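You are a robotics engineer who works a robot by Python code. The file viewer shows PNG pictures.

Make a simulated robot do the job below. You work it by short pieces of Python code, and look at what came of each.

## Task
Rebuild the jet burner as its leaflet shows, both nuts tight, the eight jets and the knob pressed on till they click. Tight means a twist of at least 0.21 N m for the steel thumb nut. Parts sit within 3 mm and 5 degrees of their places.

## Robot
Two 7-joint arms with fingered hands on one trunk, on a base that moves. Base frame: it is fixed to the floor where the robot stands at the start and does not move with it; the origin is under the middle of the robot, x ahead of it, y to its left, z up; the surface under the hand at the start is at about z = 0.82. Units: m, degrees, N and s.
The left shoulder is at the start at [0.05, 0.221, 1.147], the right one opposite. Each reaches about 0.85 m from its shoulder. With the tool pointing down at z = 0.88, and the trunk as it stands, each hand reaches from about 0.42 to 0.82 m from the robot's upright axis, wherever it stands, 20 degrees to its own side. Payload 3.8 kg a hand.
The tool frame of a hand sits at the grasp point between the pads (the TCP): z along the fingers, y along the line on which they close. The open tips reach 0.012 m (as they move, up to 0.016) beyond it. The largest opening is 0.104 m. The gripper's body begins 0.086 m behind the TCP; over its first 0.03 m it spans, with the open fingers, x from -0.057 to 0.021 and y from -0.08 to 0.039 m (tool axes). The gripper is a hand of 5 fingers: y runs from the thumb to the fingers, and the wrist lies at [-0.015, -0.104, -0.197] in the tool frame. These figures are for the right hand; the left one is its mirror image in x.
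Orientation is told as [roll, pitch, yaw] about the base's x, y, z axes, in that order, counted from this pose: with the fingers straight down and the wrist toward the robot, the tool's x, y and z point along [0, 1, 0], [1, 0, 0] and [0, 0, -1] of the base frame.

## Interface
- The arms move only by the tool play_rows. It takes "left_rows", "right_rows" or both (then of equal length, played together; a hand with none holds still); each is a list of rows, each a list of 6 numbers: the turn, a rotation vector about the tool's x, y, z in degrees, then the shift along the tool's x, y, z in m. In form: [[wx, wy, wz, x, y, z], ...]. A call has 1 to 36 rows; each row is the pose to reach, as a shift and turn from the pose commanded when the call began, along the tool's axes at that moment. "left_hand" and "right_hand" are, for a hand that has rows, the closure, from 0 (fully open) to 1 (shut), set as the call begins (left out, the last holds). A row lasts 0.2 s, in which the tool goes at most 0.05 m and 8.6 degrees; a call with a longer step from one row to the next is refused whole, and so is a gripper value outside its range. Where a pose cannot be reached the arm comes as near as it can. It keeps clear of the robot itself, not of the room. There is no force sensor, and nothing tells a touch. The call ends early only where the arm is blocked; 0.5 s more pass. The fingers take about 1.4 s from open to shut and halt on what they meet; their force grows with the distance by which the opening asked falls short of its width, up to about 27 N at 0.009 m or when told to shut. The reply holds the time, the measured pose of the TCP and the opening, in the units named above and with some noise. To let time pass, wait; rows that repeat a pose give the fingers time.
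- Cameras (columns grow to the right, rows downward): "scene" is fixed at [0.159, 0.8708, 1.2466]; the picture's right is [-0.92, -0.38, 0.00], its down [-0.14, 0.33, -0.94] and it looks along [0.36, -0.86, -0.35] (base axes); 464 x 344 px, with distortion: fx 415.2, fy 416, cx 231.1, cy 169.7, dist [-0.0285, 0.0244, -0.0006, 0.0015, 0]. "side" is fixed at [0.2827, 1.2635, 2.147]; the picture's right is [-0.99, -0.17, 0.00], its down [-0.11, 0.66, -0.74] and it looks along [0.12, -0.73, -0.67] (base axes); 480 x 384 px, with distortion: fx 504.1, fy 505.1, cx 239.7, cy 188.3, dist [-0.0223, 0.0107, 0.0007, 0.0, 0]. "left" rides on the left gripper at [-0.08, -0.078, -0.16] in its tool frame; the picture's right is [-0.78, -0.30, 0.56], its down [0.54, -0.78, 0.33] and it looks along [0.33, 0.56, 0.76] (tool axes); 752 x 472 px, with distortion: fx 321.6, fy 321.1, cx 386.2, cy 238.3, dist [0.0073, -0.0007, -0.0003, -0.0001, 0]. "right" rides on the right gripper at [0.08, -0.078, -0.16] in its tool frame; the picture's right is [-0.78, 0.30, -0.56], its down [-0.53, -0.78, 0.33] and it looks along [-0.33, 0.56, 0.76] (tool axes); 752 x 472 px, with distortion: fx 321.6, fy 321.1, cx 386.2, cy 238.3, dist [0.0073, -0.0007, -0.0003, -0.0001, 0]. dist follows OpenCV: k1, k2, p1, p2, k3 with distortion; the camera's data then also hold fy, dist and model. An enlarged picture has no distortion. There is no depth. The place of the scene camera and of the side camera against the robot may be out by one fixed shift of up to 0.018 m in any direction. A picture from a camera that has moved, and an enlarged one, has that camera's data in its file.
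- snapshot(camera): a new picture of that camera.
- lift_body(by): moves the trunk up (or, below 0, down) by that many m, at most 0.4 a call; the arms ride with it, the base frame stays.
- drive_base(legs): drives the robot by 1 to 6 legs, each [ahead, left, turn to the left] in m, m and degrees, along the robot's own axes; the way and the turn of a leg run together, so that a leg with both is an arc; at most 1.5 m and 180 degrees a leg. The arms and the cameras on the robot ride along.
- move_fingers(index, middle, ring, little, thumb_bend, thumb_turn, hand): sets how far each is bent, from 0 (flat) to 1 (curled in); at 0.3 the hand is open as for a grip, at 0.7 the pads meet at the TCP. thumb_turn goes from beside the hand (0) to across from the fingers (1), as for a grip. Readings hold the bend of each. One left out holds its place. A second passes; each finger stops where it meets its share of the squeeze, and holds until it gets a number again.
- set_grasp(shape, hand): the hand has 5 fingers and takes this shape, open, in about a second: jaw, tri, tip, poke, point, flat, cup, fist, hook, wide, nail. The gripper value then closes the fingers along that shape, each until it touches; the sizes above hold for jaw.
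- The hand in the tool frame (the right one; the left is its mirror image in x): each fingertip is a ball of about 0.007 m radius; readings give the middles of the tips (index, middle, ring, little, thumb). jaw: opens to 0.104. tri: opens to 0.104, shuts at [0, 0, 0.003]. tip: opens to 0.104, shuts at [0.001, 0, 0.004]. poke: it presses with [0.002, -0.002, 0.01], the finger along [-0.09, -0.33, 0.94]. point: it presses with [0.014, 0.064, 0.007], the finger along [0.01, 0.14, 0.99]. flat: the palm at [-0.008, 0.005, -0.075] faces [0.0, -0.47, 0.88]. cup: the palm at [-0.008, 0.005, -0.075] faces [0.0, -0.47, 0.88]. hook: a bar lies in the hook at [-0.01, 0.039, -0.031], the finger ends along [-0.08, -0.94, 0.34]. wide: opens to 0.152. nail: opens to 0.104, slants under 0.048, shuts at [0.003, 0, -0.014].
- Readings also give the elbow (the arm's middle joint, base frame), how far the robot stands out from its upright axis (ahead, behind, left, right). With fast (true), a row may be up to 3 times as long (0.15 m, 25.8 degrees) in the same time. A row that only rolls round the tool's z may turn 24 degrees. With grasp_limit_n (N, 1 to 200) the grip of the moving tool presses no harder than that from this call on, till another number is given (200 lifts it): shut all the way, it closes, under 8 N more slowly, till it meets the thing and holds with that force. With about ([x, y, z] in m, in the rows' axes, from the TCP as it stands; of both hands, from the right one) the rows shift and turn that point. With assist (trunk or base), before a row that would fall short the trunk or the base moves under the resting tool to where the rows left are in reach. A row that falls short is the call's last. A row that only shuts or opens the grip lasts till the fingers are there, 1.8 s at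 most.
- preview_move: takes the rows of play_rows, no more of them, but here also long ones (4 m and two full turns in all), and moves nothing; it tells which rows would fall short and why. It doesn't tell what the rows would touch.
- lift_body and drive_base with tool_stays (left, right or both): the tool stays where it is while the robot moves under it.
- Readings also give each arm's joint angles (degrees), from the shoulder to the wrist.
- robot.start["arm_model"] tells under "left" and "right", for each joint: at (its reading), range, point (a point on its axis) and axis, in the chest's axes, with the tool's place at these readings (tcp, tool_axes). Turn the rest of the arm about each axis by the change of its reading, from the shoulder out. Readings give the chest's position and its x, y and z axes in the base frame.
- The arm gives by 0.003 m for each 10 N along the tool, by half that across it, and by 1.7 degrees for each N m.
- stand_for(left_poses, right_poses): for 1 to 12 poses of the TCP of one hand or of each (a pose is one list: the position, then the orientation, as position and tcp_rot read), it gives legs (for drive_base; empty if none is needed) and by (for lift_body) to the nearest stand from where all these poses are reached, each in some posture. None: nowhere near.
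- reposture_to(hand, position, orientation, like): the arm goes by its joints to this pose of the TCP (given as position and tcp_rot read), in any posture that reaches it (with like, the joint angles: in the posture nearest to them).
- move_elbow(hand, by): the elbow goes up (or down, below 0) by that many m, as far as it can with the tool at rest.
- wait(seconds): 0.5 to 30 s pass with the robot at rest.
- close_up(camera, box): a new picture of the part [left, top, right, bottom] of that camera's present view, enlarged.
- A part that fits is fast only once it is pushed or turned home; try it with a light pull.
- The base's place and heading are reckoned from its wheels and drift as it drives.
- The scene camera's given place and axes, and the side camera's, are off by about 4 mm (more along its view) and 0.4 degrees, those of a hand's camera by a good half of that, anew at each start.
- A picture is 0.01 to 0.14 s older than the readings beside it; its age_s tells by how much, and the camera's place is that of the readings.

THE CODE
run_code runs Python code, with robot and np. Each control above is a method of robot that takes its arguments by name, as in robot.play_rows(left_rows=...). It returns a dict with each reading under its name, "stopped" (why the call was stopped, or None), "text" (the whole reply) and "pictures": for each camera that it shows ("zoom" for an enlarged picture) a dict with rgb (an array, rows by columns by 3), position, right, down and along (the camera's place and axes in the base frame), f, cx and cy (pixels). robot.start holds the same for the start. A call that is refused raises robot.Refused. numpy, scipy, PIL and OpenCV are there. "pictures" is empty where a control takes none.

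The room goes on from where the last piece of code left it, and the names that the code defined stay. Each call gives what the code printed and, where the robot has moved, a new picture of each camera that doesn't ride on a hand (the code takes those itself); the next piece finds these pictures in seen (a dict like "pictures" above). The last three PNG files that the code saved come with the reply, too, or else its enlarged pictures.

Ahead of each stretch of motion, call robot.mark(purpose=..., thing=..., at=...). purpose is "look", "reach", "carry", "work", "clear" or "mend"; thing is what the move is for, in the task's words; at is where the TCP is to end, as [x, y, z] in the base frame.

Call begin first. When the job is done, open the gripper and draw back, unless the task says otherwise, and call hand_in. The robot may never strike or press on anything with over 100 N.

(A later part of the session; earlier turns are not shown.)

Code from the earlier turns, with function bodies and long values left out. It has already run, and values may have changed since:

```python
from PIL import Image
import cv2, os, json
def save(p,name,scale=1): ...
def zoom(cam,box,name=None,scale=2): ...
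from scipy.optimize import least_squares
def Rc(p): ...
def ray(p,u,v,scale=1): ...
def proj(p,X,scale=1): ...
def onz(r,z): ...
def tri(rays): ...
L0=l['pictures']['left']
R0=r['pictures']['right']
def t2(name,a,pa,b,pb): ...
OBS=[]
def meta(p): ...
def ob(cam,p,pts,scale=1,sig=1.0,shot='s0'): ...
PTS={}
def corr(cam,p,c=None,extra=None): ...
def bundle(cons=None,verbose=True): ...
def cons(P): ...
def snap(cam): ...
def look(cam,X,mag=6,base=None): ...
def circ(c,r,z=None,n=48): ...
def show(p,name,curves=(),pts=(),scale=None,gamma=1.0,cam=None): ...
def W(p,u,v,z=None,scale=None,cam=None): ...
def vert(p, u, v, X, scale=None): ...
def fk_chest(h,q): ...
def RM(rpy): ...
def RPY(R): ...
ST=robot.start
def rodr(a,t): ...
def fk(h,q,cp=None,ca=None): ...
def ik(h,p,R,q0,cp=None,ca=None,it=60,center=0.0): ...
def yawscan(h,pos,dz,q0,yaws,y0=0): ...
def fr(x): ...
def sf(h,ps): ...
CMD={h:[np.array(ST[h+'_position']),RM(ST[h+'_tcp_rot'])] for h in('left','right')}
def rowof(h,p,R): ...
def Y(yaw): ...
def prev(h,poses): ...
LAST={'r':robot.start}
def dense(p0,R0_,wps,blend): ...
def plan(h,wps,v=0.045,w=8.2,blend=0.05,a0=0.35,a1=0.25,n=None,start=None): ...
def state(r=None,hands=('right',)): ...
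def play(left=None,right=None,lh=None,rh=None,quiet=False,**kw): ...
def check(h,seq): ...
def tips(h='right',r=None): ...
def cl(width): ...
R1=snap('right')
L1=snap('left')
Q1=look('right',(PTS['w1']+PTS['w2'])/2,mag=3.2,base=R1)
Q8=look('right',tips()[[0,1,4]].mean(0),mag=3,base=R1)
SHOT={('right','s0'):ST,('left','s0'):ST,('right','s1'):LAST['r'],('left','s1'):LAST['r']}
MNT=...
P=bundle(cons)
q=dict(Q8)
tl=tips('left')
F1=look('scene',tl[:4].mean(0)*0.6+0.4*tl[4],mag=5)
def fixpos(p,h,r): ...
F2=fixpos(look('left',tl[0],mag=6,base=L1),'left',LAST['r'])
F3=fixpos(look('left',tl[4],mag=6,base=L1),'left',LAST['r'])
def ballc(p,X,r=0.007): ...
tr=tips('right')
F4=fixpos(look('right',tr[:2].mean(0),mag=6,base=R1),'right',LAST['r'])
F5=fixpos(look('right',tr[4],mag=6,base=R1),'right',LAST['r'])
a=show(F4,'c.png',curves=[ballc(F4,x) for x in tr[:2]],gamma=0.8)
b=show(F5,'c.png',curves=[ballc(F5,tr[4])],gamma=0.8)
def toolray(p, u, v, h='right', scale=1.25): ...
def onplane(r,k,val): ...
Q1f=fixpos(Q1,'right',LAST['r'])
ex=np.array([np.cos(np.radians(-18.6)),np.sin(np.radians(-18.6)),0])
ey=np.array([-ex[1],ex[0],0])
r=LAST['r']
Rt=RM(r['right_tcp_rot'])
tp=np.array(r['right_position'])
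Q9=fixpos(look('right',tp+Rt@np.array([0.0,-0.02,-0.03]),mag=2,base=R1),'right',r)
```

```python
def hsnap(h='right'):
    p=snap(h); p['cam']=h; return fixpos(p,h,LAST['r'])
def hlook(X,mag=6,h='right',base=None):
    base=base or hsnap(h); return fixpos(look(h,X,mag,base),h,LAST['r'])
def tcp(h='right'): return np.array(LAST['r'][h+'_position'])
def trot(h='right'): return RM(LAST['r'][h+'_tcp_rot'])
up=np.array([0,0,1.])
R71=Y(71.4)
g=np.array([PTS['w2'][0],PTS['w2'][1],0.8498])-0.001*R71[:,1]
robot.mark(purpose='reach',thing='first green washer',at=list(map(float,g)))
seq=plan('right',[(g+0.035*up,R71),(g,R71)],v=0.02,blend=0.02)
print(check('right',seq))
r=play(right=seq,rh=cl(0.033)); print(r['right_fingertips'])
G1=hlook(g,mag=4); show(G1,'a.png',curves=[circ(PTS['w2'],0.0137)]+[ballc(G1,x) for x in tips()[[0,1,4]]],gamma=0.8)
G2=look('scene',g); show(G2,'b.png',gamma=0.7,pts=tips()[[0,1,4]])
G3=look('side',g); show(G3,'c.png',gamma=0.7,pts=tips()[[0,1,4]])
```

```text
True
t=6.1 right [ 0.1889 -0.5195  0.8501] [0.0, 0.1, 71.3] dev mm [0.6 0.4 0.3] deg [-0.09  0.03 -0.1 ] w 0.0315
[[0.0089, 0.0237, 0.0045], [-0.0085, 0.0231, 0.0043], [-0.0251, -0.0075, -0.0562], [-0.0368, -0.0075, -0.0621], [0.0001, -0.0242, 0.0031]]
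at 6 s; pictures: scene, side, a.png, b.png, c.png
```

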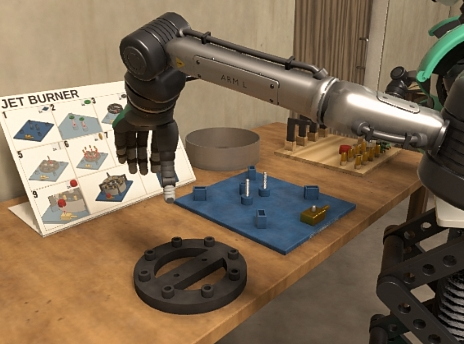

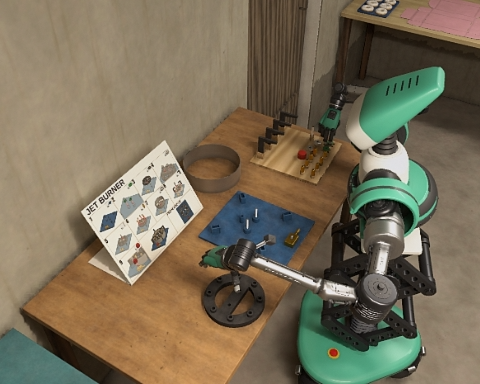

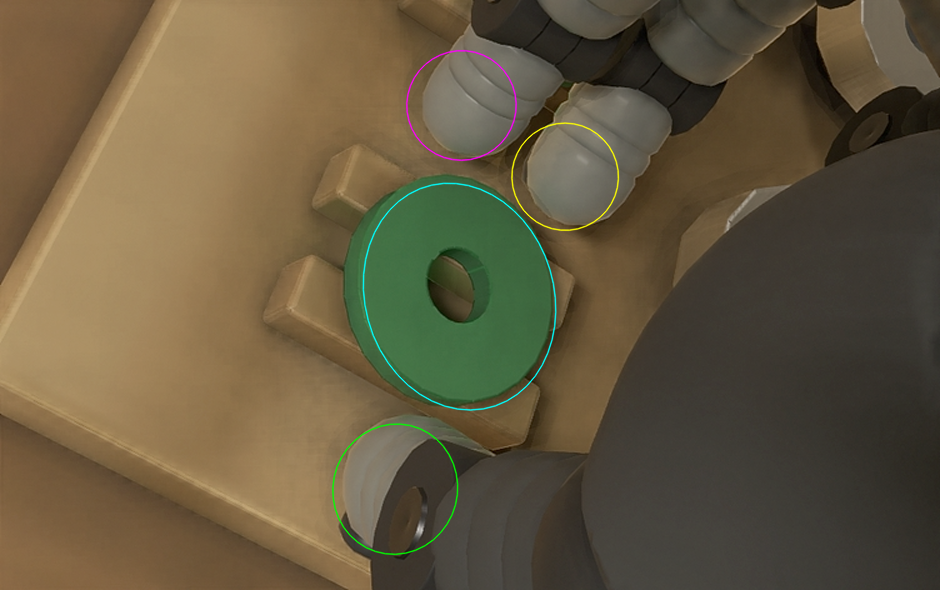

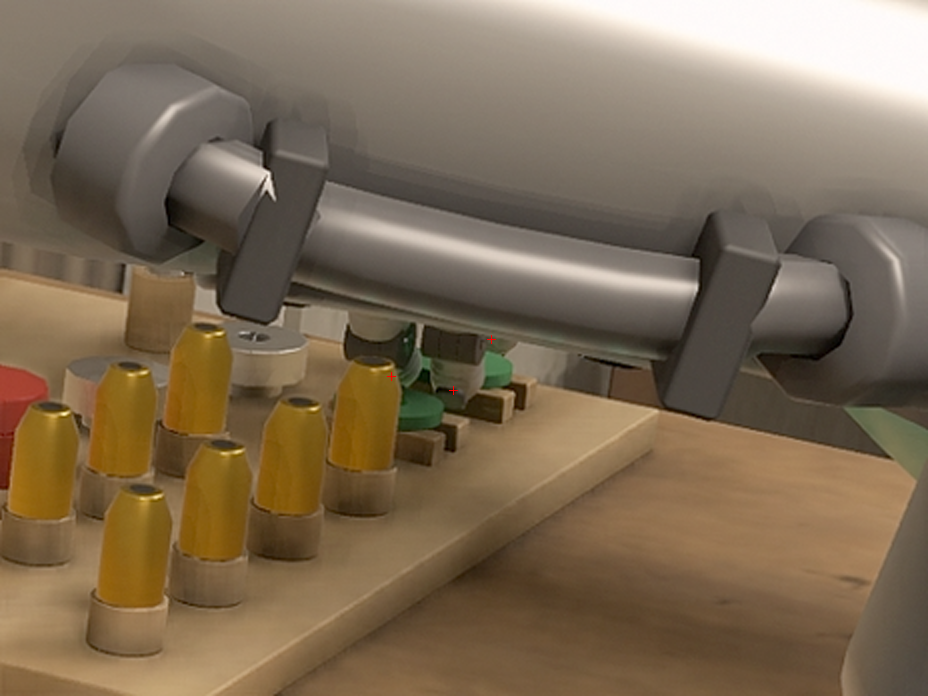

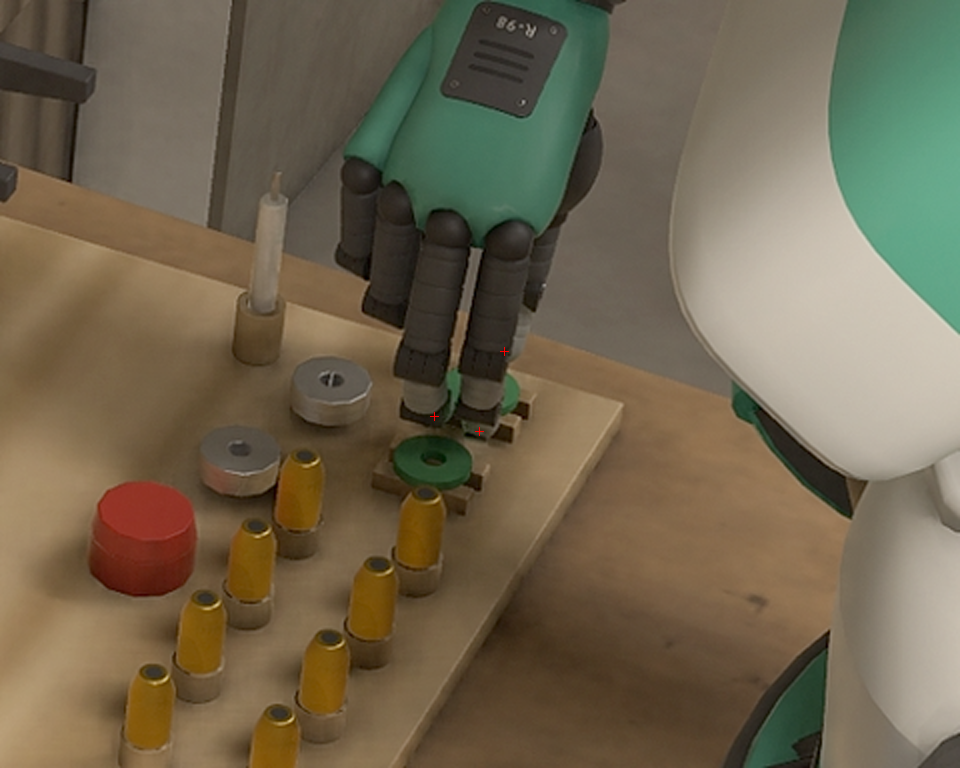

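```python
def hold(h='right',n=1): return [tuple(CMD[h])]*n
r=play(right=hold(),rh=1.0,grasp_limit_n=10); print(r['right_fingertips'],r['right_bend'])
G4=hlook(g,mag=4); show(G4,'a.png',curves=[circ(PTS['w2'],0.0137)],gamma=0.8)
robot.mark(purpose='carry',thing='first green washer',at=[0.462,0.047,0.86])
if 0.018<r['right_width']<0.03:
    sL=PTS['studL']; R95=Y(90)
    seq=plan('right',[(g+0.07*up,R71,0.04),([0.36,-0.25,0.96],Y(85),0.15),([sL[0],sL[1],0.94],R95,0.03),([sL[0],sL[1],0.908],R95)],a0=0.2,a1=0.2)
    if check('right',seq):
        r=play(right=seq); print(r['right_fingertips'])
        G5=hlook(tcp()-0.008*up,mag=4); show(G5,'b.png',gamma=0.8,pts=[sL])
        G6=look('scene',tcp()-0.015*up); show(G6,'c.png',gamma=0.7,pts=[sL])
```

```text
t=7.4 right [ 0.1894 -0.5196  0.8523] [-0.1, 0.1, 71.3] dev mm [1.1 0.3 2.5] deg [-0.13 -0.06 -0.1 ] w 0.0163
[[0.0093, 0.0167, 0.0036], [-0.0082, 0.0157, 0.0043], [-0.0256, -0.007, -0.059], [-0.0364, -0.0078, -0.0651], [-0.0004, -0.0147, 0.0027]] [0.63, 0.64, 0.97, 0.99, 0.64, 1.0]
at 7 s; pictures: scene, side, a.png
```

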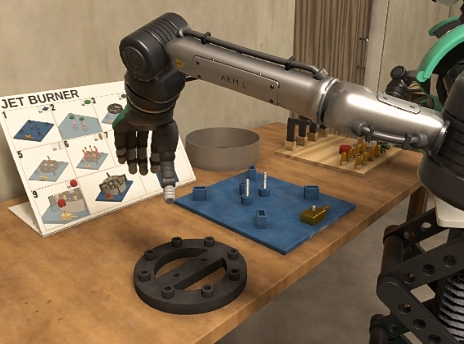

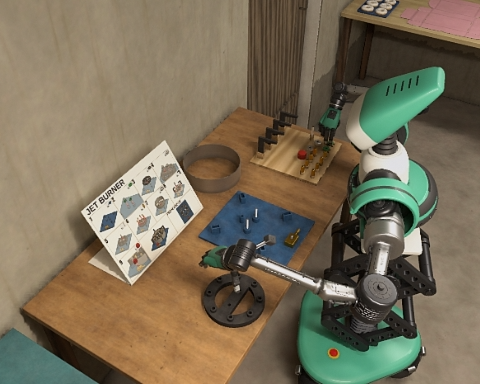

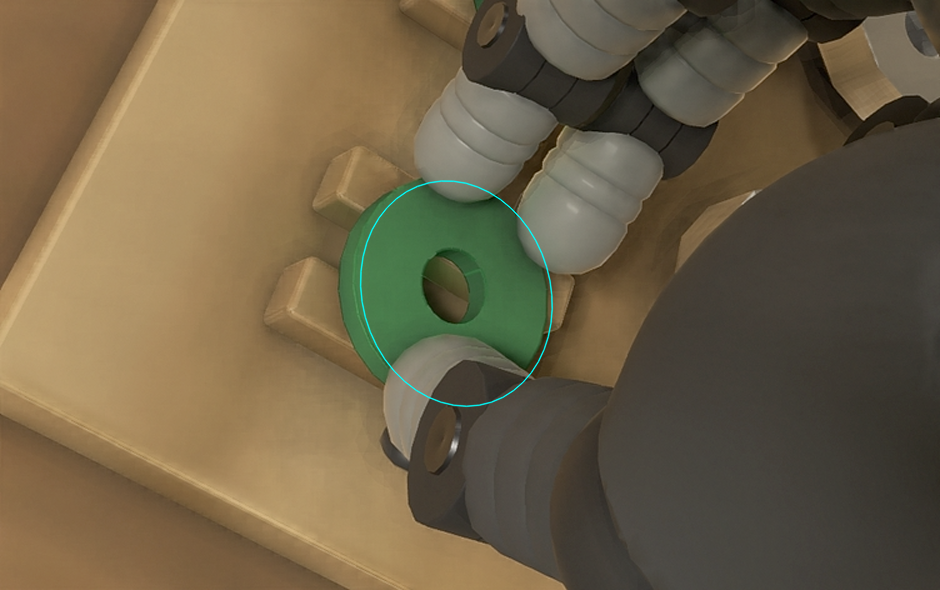

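```python
g=g+np.array([-0.0005,0.0005,-0.0045])
robot.mark(purpose='mend',thing='first green washer',at=list(map(float,g)))
r=play(right=hold(n=2)+plan('right',[(g,R71)],v=0.003,a0=1,a1=0.5),rh=cl(0.034)); print(r['right_fingertips'])
G1=hlook(g,mag=4); show(G1,'a.png',curves=[circ(PTS['w2'],0.0137)]+[ballc(G1,x) for x in tips()[[0,1,4]]],gamma=0.8)
G2=look('scene',g); show(G2,'b.png',gamma=0.7,pts=tips()[[0,1,4]])
```

```text
t=9.4 right [ 0.1883 -0.5192  0.8451] [-0.1, 0.1, 71.3] dev mm [ 0.5  0.2 -0.2] deg [-0.13 -0.06 -0.1 ] w 0.0352
[[0.0077, 0.0244, 0.0046], [-0.0091, 0.0236, 0.0041], [-0.0248, -0.0062, -0.0558], [-0.0365, -0.0078, -0.0623], [-0.0003, -0.0256, 0.0028]]
at 9 s; pictures: scene, side, a.png, b.png
```

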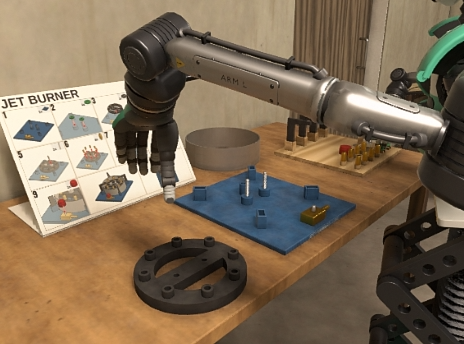

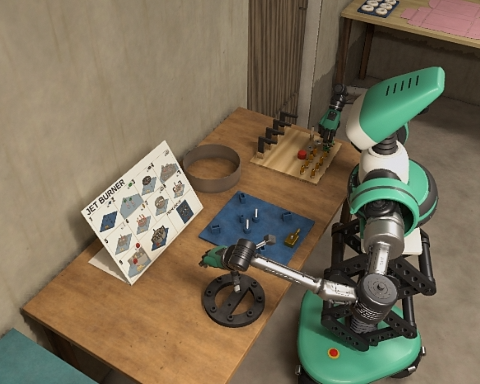

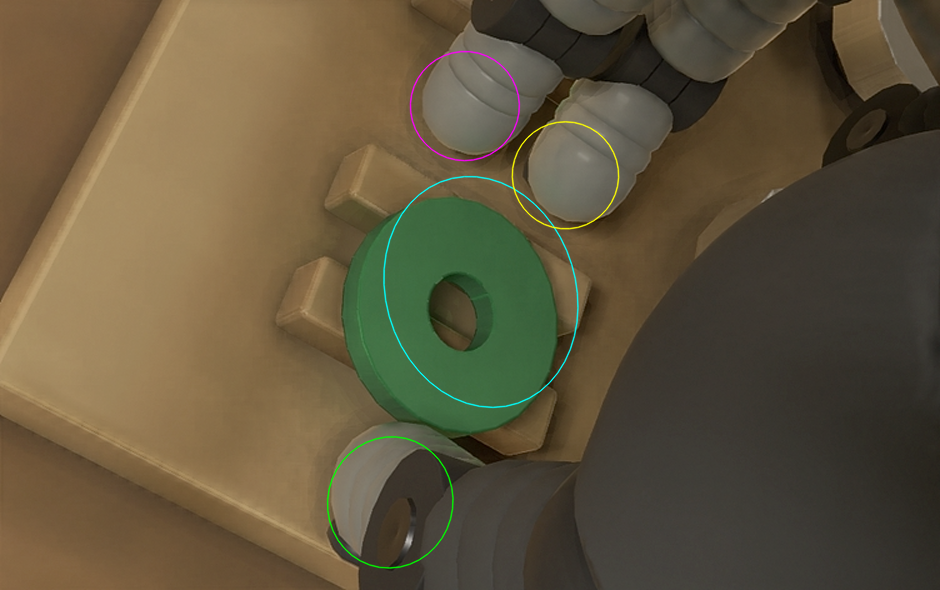

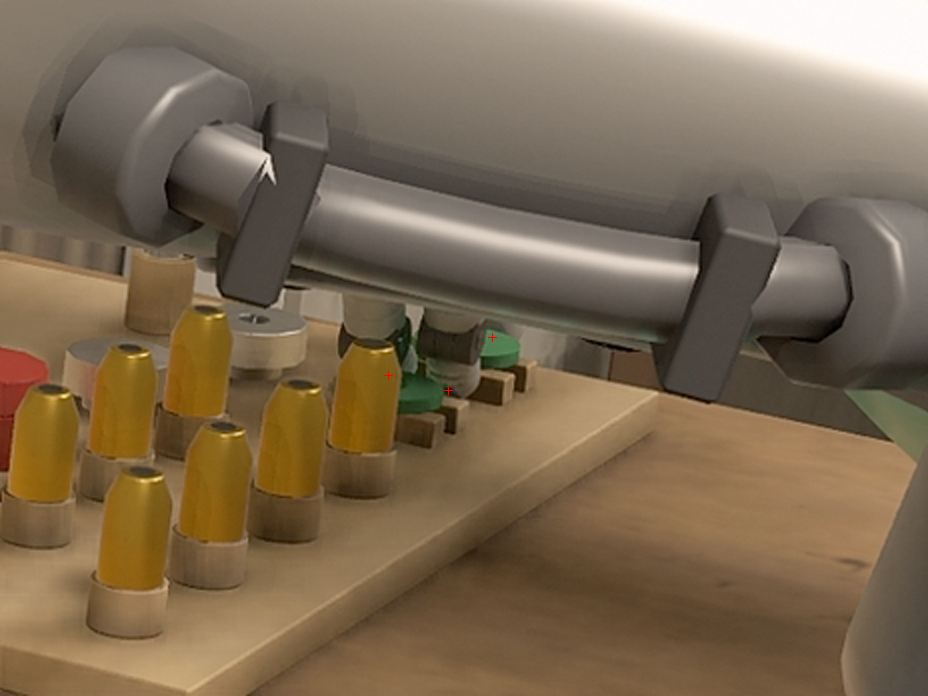

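```python
robot.mark(purpose='reach',thing='first green washer',at=list(map(float,g)))
r=play(right=hold(),rh=1.0,grasp_limit_n=8); print(r['right_fingertips'],r['right_bend'])
G4=hlook(g,mag=4); show(G4,'a.png',curves=[circ(PTS['w2'],0.0137)],gamma=0.8)
```

```text
t=10.5 right [ 0.1884 -0.5188  0.8453] [-0.1, 0.1, 71.3] dev mm [0.6 0.6 0. ] deg [-0.13 -0.06 -0.1 ] w 0.0229
[[0.0085, 0.0194, 0.0039], [-0.0095, 0.0176, 0.0047], [-0.0252, -0.007, -0.0574], [-0.0368, -0.0077, -0.0632], [-0.0007, -0.0174, 0.0029]] [0.61, 0.62, 0.96, 0.97, 0.61, 1.0]
at 10 s; pictures: scene, side, a.png
```

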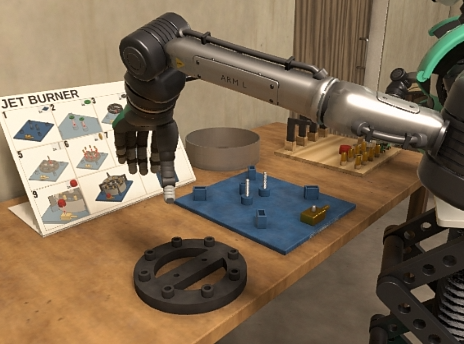

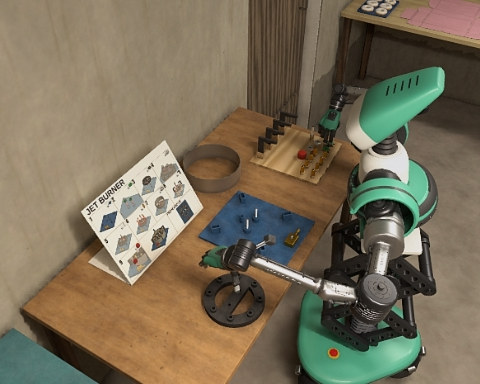

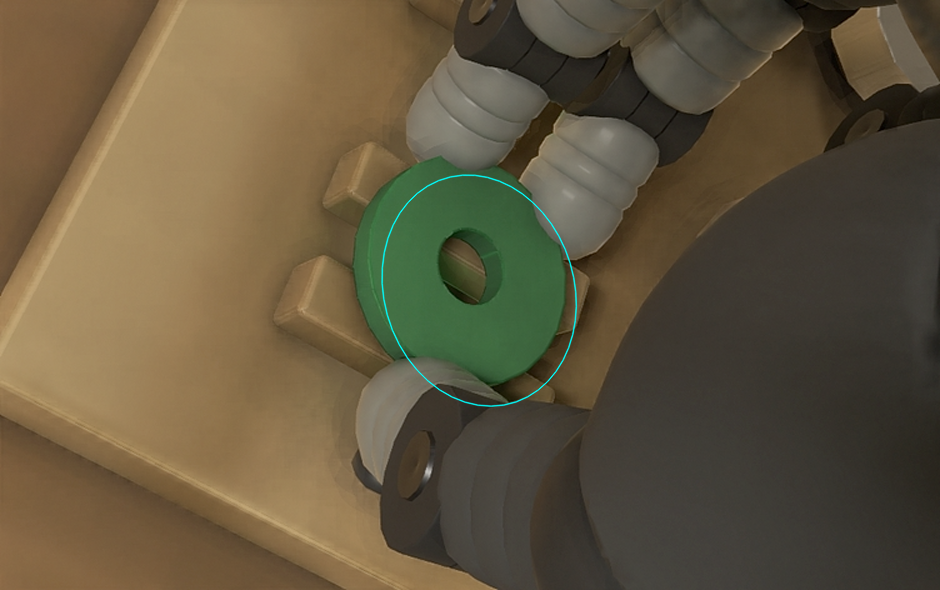

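```python
robot.mark(purpose='carry',thing='first green washer',at=[0.462,0.047,0.86])
sL=PTS['studL']; R90=Y(90)
seq=plan('right',[(g+0.075*up,R71,0.04),([0.36,-0.25,0.96],Y(85),0.15),([sL[0],sL[1],0.94],R90,0.03),([sL[0],sL[1],0.904],R90)],a0=0.2,a1=0.2)
print(len(seq))
if check('right',seq):
    r=play(right=seq); print(r['right_fingertips'])
    G5=hlook(tcp()-0.008*up,mag=5); show(G5,'a.png',gamma=0.8,pts=[sL])
    G6=look('scene',tcp()-0.015*up); show(G6,'b.png',gamma=0.7,pts=[sL])
    G7=look('side',tcp()-0.015*up); show(G7,'c.png',gamma=0.7,pts=[sL])
```

```text
21
t=15.2 right [0.4623 0.0479 0.9066] [-0.1, 0.0, 89.8] dev mm [0.3 0.4 2.6] deg [-0.  -0.1 -0.2] w 0.0204
[[0.0079, 0.0181, 0.0042], [-0.009, 0.0167, 0.0038], [-0.0252, -0.0037, -0.0648], [-0.037, -0.0066, -0.0701], [0.0014, -0.0164, 0.003]]
at 15 s; pictures: scene, side, a.png, b.png, c.png
```

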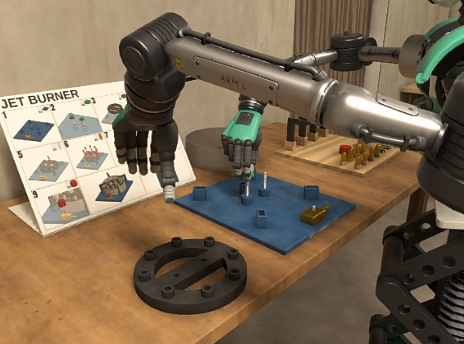

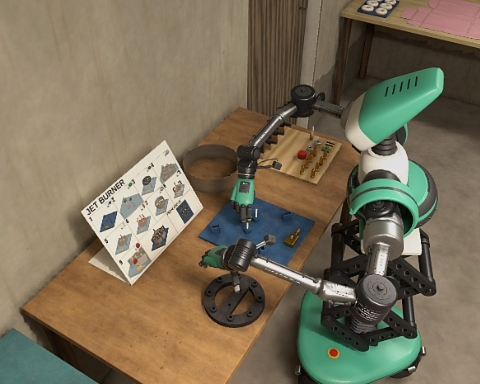

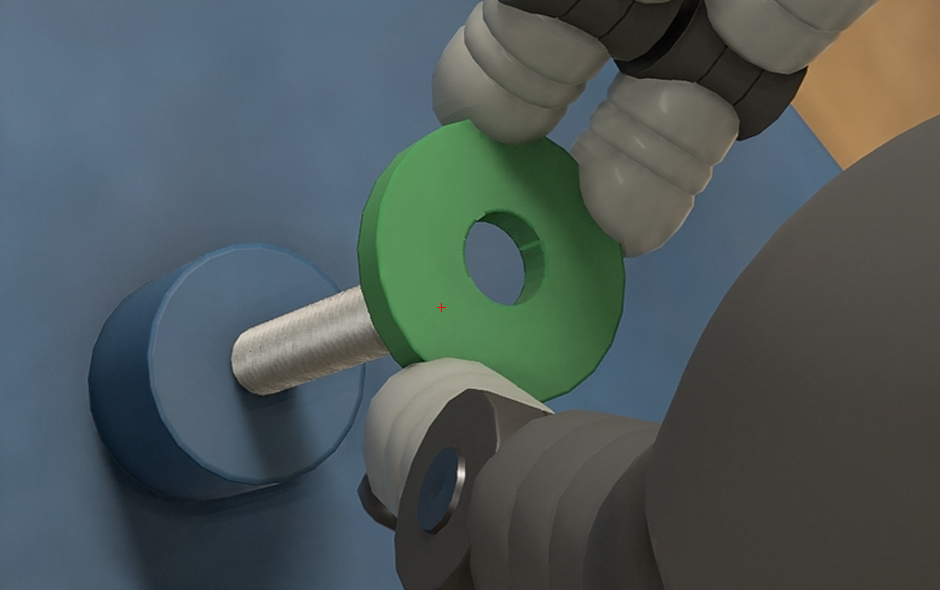

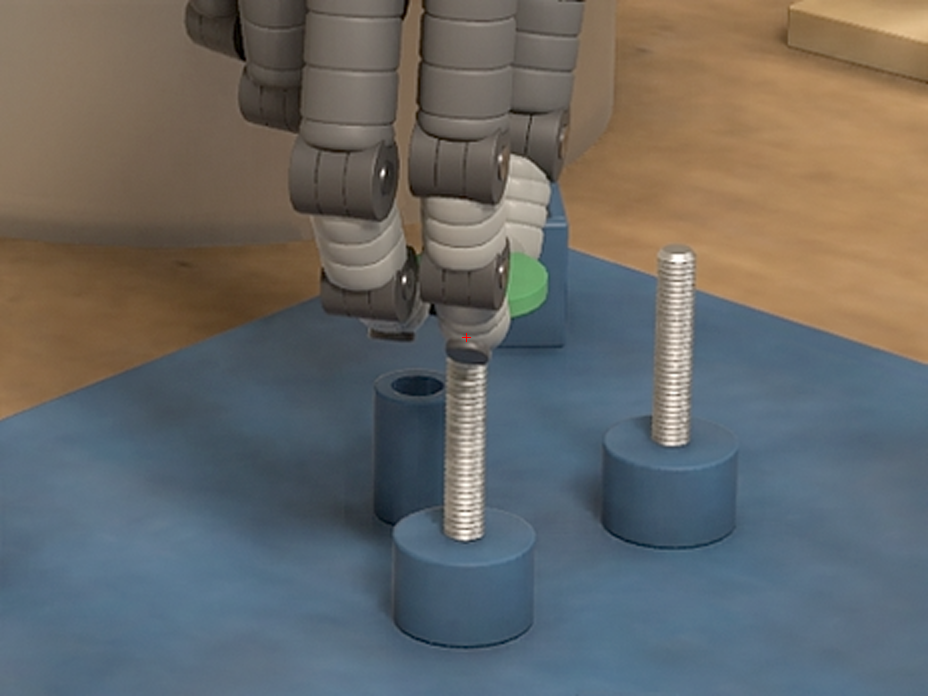

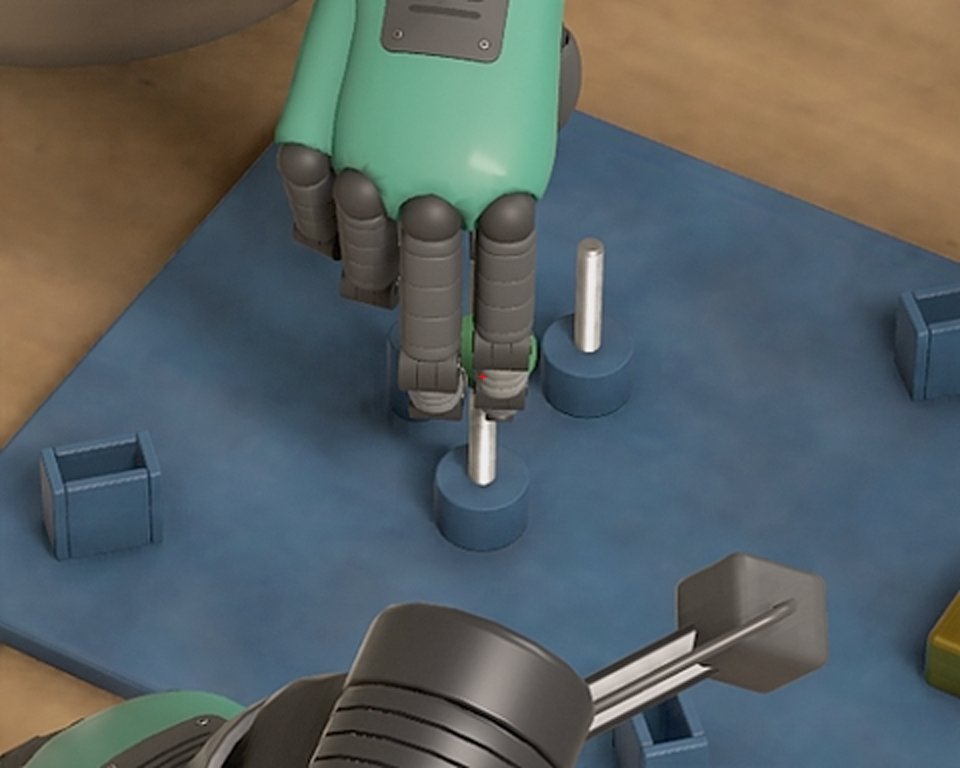

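```python
def frame(ax):
    ax=np.array(ax,float); ax/=np.linalg.norm(ax); a=np.cross([0,1.,0],ax); a/=np.linalg.norm(a); return a,np.cross(ax,a),ax
def circ3(c,r,ax=(0,0,1),n=96,dz=0):
    a,b,ax=frame(ax); t=np.linspace(0,2*np.pi,n+1)
    return np.array(c)+dz*ax+r*(np.outer(np.cos(t),a)+np.outer(np.sin(t),b))
def pdist(p,curve,uvs,scale=None):
    cam=p['cam']
    if scale is None: scale=2 if cam in('scene','side') else 1.25
    c=proj(corr(cam,p),curve,scale); A=c[:-1]; D=c[1:]-A; L2=(D*D).sum(1)+1e-12; out=[]
    for uv in uvs:
        t=np.clip(((uv-A)*D).sum(1)/L2,0,1); e=uv-(A+t[:,None]*D); k=np.argmin((e*e).sum(1))
        out.append((D[k,0]*e[k,1]-D[k,1]*e[k,0])/np.sqrt(L2[k]) if 0<t[k]<1 else np.sign(D[k,0]*e[k,1]-D[k,1]*e[k,0])*np.linalg.norm(e[k]))
    return np.array(out)
def shifted(p,d): q=dict(p); q['position']=np.array(p['position'])+d; return q
# edge snapping
def edges(p,curve,rng=6,scale=None,feat=None,sign=0,step=1):
    cam=p['cam']
    if scale is None: scale=2 if cam in('scene','side') else 1.25
    key='_g' if feat is None else '_f'+feat.__name__
    if key not in p:
        a=p['rgb'].astype(np.float32); a=np.sqrt(a/255)*255 if feat is None else feat(a)[...,None].astype(np.float32)
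        p[key]=cv2.GaussianBlur(a,(0,0),0.8).reshape(a.shape)
    img=p[key]; c=proj(corr(cam,p),curve,1); T=np.gradient(c,axis=0); T/=np.linalg.norm(T,axis=1)[:,None]+1e-9; N=np.stack([T[:,1],-T[:,0]],1)
    s=np.arange(-rng/scale-1,rng/scale+1.01,0.25); pts=c[:,None]+s[None,:,None]*N[:,None]
    prof=cv2.remap(img,pts[...,0].astype(np.float32),pts[...,1].astype(np.float32),cv2.INTER_CUBIC).reshape(len(c),len(s),-1)
    d=prof[:,4:]-prof[:,:-4]; g=np.linalg.norm(d,axis=2) if not sign else np.maximum(sign*d.mean(2),0); k=g.argmax(1); ss=s[2:-2]
    ok=(k>0)&(k<len(ss)-1)&(c[:,0]>3)&(c[:,1]>3)&(c[:,0]<img.shape[1]-3)&(c[:,1]<img.shape[0]-3)&(g.max(1)>3)
    return ((c+ss[k][:,None]*N+0.5)*scale-0.5)[ok][::step]
print('cam-based tcp',snap('right')['position']-trot()@MNT['right'][0],tcp())
zb=0.8525
# the boss under the stud: scene picture gives its height, hand picture is tied to it
def f(x): return pdist(G6,circ3([x[0],sL[1],x[1]],x[2]),np.array([(392,537),(535,538),(463,567),(420,561),(508,561),(410,517),(515,517)],float))
s=least_squares(f,[sL[0],zb,0.014],x_scale=1e-3); print('boss',s.x,s.fun); zb=s.x[1]; rb=s.x[2]; sLx=np.array([s.x[0],sL[1],zb])
bp=np.array([(151,358),(245,243),(270,484),(363,390),(180,275),(175,435),(335,455),(310,265)],float)
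s=least_squares(lambda x:pdist(shifted(G5,np.r_[x[:2],0]),circ3(sLx,x[2]),bp),[0,0,0.014],x_scale=1e-3); print('shift',s.x,s.fun); G5s=shifted(G5,np.r_[s.x[:2],0])
hp=np.array([(463,248),(496,209),(546,265),(514,306),(478,288),(530,225),(472,221)],float)
op=np.array([(376,232),(394,172),(440,125),(388,305),(420,358),(625,275),(608,345),(570,392)],float)
def f(x):
    ax=[x[3],x[4],1]; c=x[:3]
    return np.r_[pdist(G5s,circ3(c,x[5],ax),hp),pdist(G5s,circ3(c,x[6],ax),op),2*pdist(G6,circ3(c,x[6],ax),np.array([(548,273),(535,259),(535,287),(515,294)],float))]
s=least_squares(f,[sL[0],sL[1],0.907,0,0,0.0044,0.0137],x_scale=[1e-3]*3+[.1,.1,1e-3,1e-3]); print('washer',s.x,np.round(s.fun,1)); wc=s.x
print('washer - stud',(wc[:2]-sLx[:2])*1000,'tilt',np.degrees(wc[3:5]))
show(G5s,'a.png',curves=[circ3(wc[:3],wc[5],[*wc[3:5],1]),circ3(wc[:3],wc[6],[*wc[3:5],1]),circ3(sLx,rb),circ3(sLx,0.004),circ3(sLx,0.004,dz=0.041)],gamma=0.8)
show(G6,'b.png',curves=[circ3(wc[:3],wc[5],[*wc[3:5],1]),circ3(wc[:3],wc[6],[*wc[3:5],1]),circ3(sLx,rb),circ3(sLx,0.004),circ3(sLx,0.004,dz=0.041)],gamma=0.8)
```

```text
cam-based tcp [0.4632 0.0495 0.9053] [0.4623 0.0479 0.9066]
boss [0.4619 0.8518 0.014 ] [-0.2128 -0.1765 -0.0065  0.7495 -0.3509 -0.2102  0.592 ]
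shift [-0.0004 -0.0015  0.0138] [-0.9359  1.564  -0.1252 -0.8393  2.0062 -1.552   2.4713 -2.8956]
washer [ 0.4599  0.0477  0.9075  0.0157 -0.0339  0.0047  0.014 ] [ 1.6 -0.2 -0.5  0.3 -1.3 -2.7  2.5  2.5  1.8  1.2  0.  -1.7  0.5 -0.1  2.4 -4.7  0.6 -3.4 -0.7]
washer - stud [-1.9762  0.1554] tilt [ 0.8983 -1.9429]
at 15 s; pictures: a.png, b.png
```

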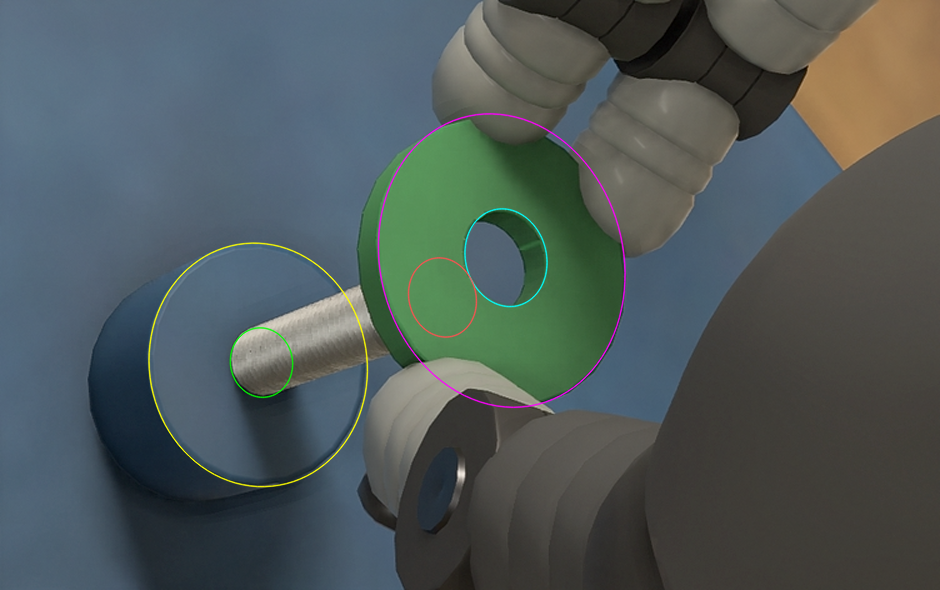

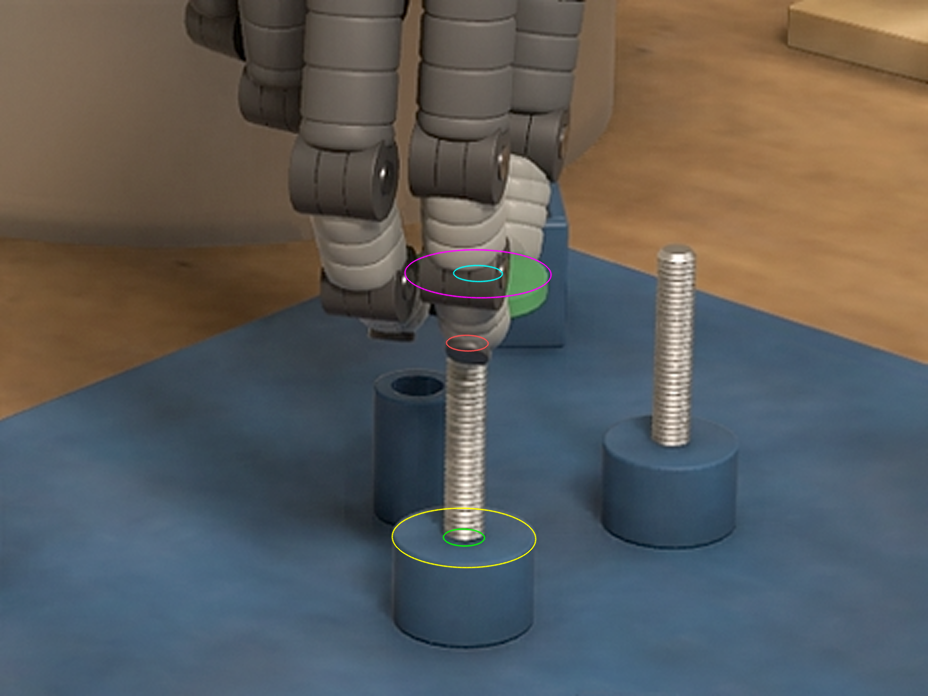

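```python
c=CMD['right'][0]+np.array([0.0017,-0.0001,0])
seq=plan('right',[(c-0.004*up,R90,0.002),(c-0.018*up,R90)],v=0.005,a0=0.7,a1=0.7)
r=play(right=seq); print(r['right_fingertips'])
G5=hlook(tcp()-0.008*up,mag=5); show(G5,'a.png',gamma=0.8,pts=[sL])
G6=look('scene',tcp()-0.015*up); show(G6,'b.png',gamma=0.7,pts=[sL])
```

```text
t=16.6 right [0.4644 0.0472 0.8855] [-0.1, 0.0, 89.8] dev mm [ 0.7 -0.2 -0.5] deg [-0.  -0.1 -0.2] w 0.0192
[[0.0079, 0.0181, 0.0042], [-0.009, 0.0167, 0.0038], [-0.0252, -0.0037, -0.0648], [-0.037, -0.0066, -0.0701], [-0.0009, -0.0168, 0.0029]]
at 17 s; pictures: scene, side, a.png, b.png
```

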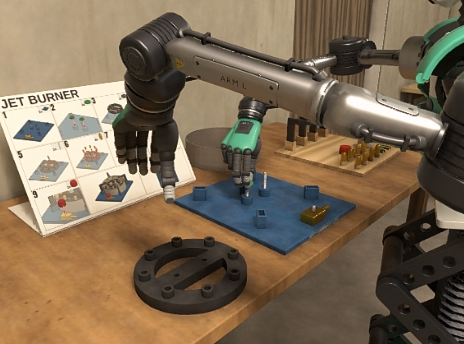

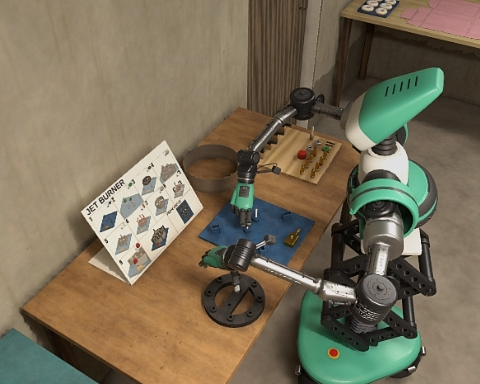

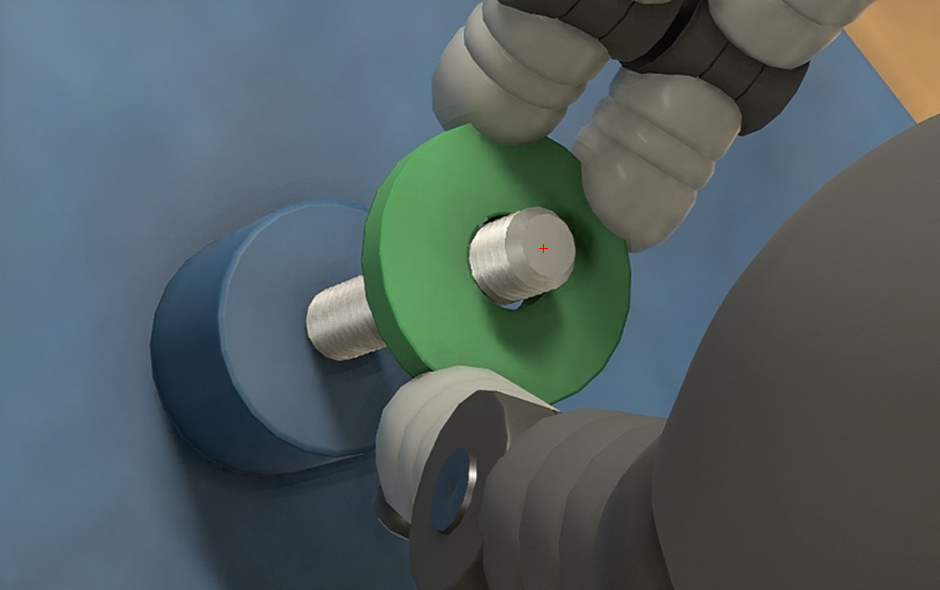

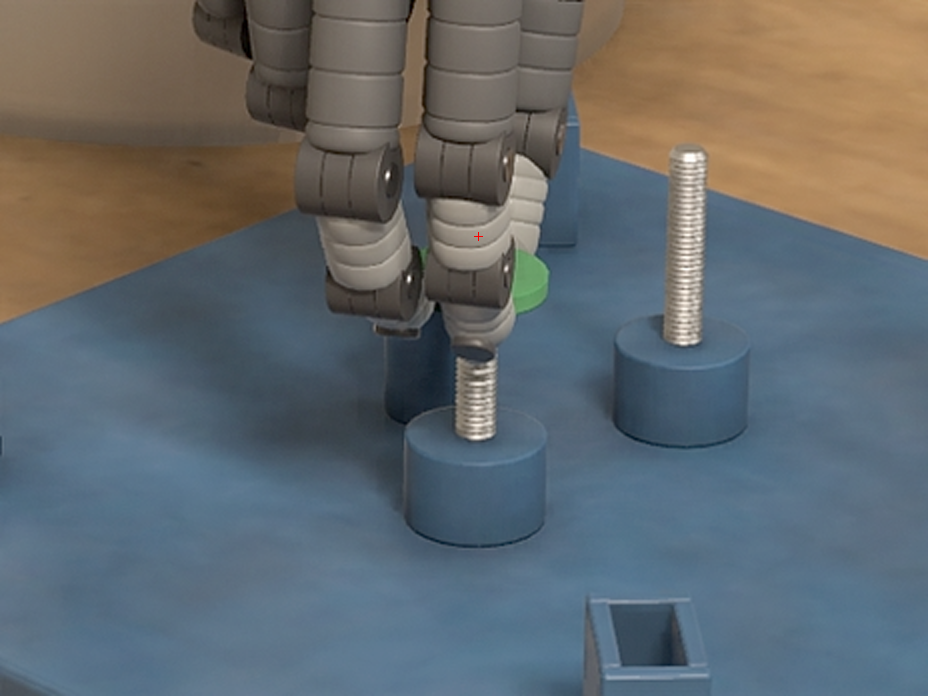

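```python
c=CMD['right'][0].copy(); c[2]=0.858; c[0]-=0.0003
r=play(right=plan('right',[(c,R90)],v=0.012,a0=0.6,a1=0.4))
G5=hlook(tcp()-0.008*up,mag=4); show(G5,'a.png',gamma=0.8,pts=[sL])
g=np.array([PTS['w1'][0]-0.0005,PTS['w1'][1],0.8453])
robot.mark(purpose='reach',thing='second green washer',at=list(map(float,g)))
seq=hold(n=2)+plan('right',[([c[0],c[1],0.94],R90,0.025),([0.36,-0.25,0.96],Y(85),0.15),(g+0.075*up,R71,0.035),(g,R71)],a0=0.25,a1=0.15)
if check('right',seq):
    r=play(right=seq,rh=cl(0.035)); print(r['right_fingertips'])
    G1=hlook(g,mag=4); show(G1,'b.png',curves=[circ(PTS['w1'],0.0137)]+[ballc(G1,x) for x in tips()[[0,1,4]]],gamma=0.8)
    G6=look('scene',sL-0.02*up); show(G6,'c.png',gamma=0.7)
```

```text
t=17.7 right [0.4635 0.0476 0.8583] [-0.1, 0.0, 89.8] dev mm [0.1 0.2 0.3] deg [-0.  -0.1 -0.2] w 0.0195
t=23.6 right [ 0.2034 -0.4721  0.8448] [0.1, -0.1, 71.4] dev mm [ 0.1  1.5 -0.5] deg [0.13 0.06 0.  ] w 0.034
[[0.0087, 0.0248, 0.0031], [-0.0095, 0.0245, 0.0039], [-0.0249, -0.0073, -0.0559], [-0.0368, -0.0082, -0.062], [0.0004, -0.0255, 0.0035]]
at 24 s; pictures: scene, side, a.png, b.png, c.png
```

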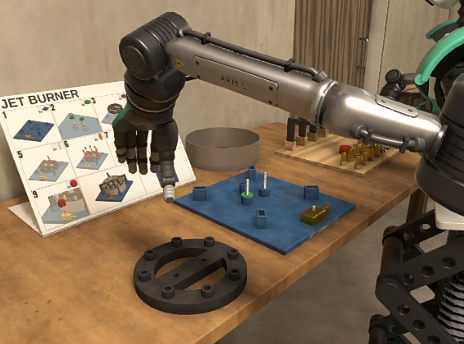

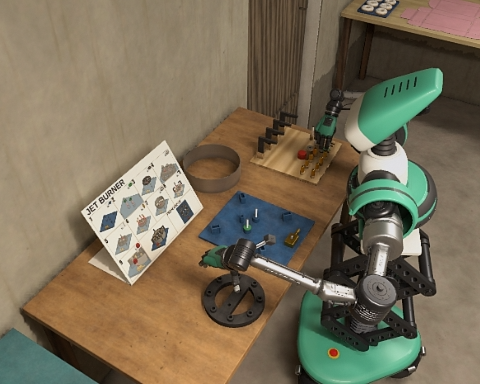

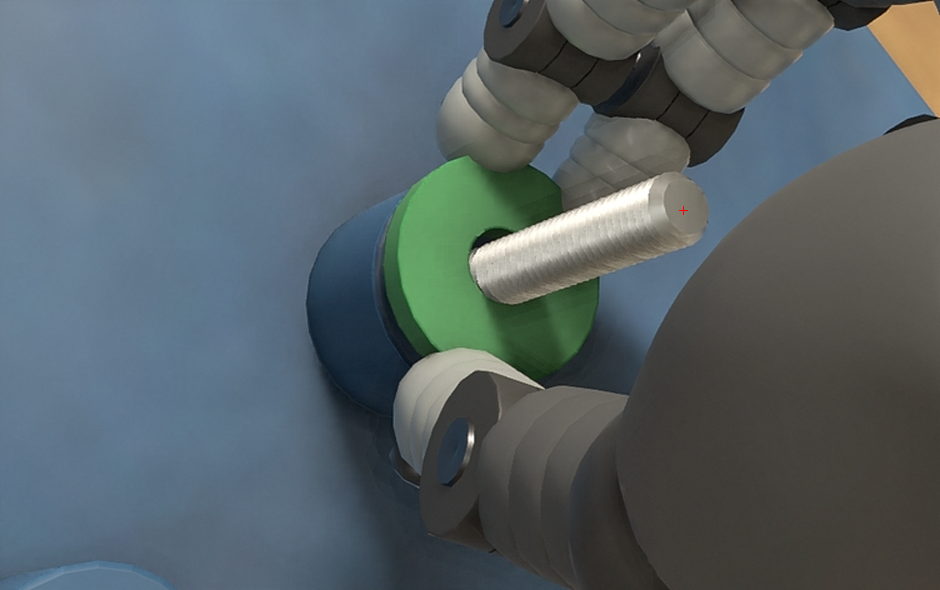

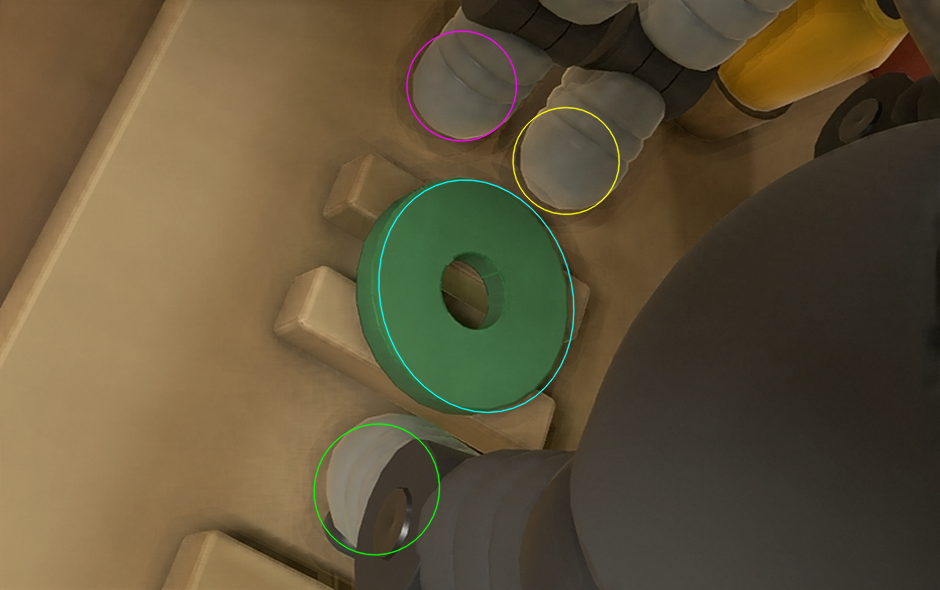

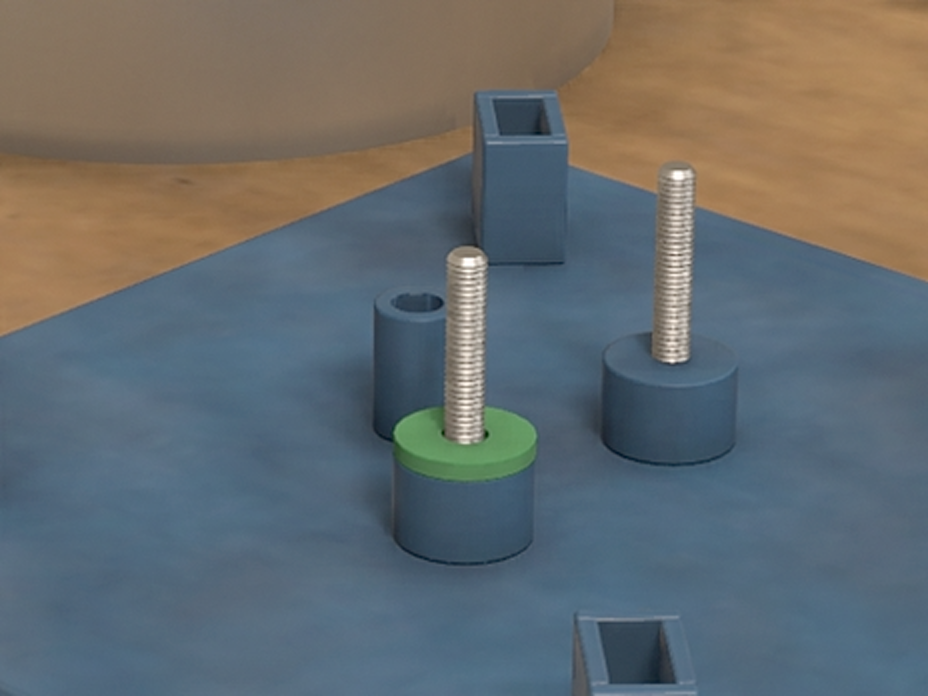

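```python
r=play(right=hold(),rh=1.0,grasp_limit_n=8); print(r['right_fingertips'])
sR=PTS['studR']
if 0.0195<r['right_width']<0.028 and abs(tcp()[2]-g[2])<0.0015:
    robot.mark(purpose='carry',thing='second green washer',at=[0.44,-0.012,0.858])
    h0=np.array([sR[0]+0.001,sR[1],0.904])
    seq=plan('right',[(g+0.075*up,R71,0.035),([0.36,-0.25,0.96],Y(85),0.15),(h0+0.036*up,R90,0.03),(h0,R90)],a0=0.2,a1=0.15)
    if check('right',seq):
        r=play(right=seq); print(r['right_fingertips'])
        G5=hlook(tcp()-0.015*up,mag=5); show(G5,'a.png',gamma=0.8,pts=[sR])
        G6=look('scene',tcp()-0.015*up); show(G6,'b.png',gamma=0.7,pts=[sR])
        print('cam-based tcp',snap('right')['position']-trot()@MNT['right'][0],tcp())
```

```text
t=24.7 right [ 0.2031 -0.4719  0.8445] [0.1, -0.1, 71.4] dev mm [-0.2  1.7 -0.8] deg [0.13 0.06 0.  ] w 0.0206
[[0.0084, 0.0163, 0.0051], [-0.0076, 0.0174, 0.0038], [-0.025, -0.0071, -0.0567], [-0.0358, -0.0083, -0.0627], [-0.0007, -0.0181, 0.0037]]
t=29.1 right [ 0.4407 -0.01    0.9061] [0.0, 0.2, 90.1] dev mm [0.5 1.9 2.1] deg [-0.2 -0.   0.1] w 0.0184
[[0.009, 0.0141, 0.004], [-0.0092, 0.0168, 0.0042], [-0.0254, -0.0041, -0.0653], [-0.0374, -0.0048, -0.0701], [-0.0007, -0.0181, 0.0037]]
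cam-based tcp [ 0.4408 -0.0083  0.9034] [ 0.4407 -0.01    0.9061]
at 29 s; pictures: scene, side, a.png, b.png
```

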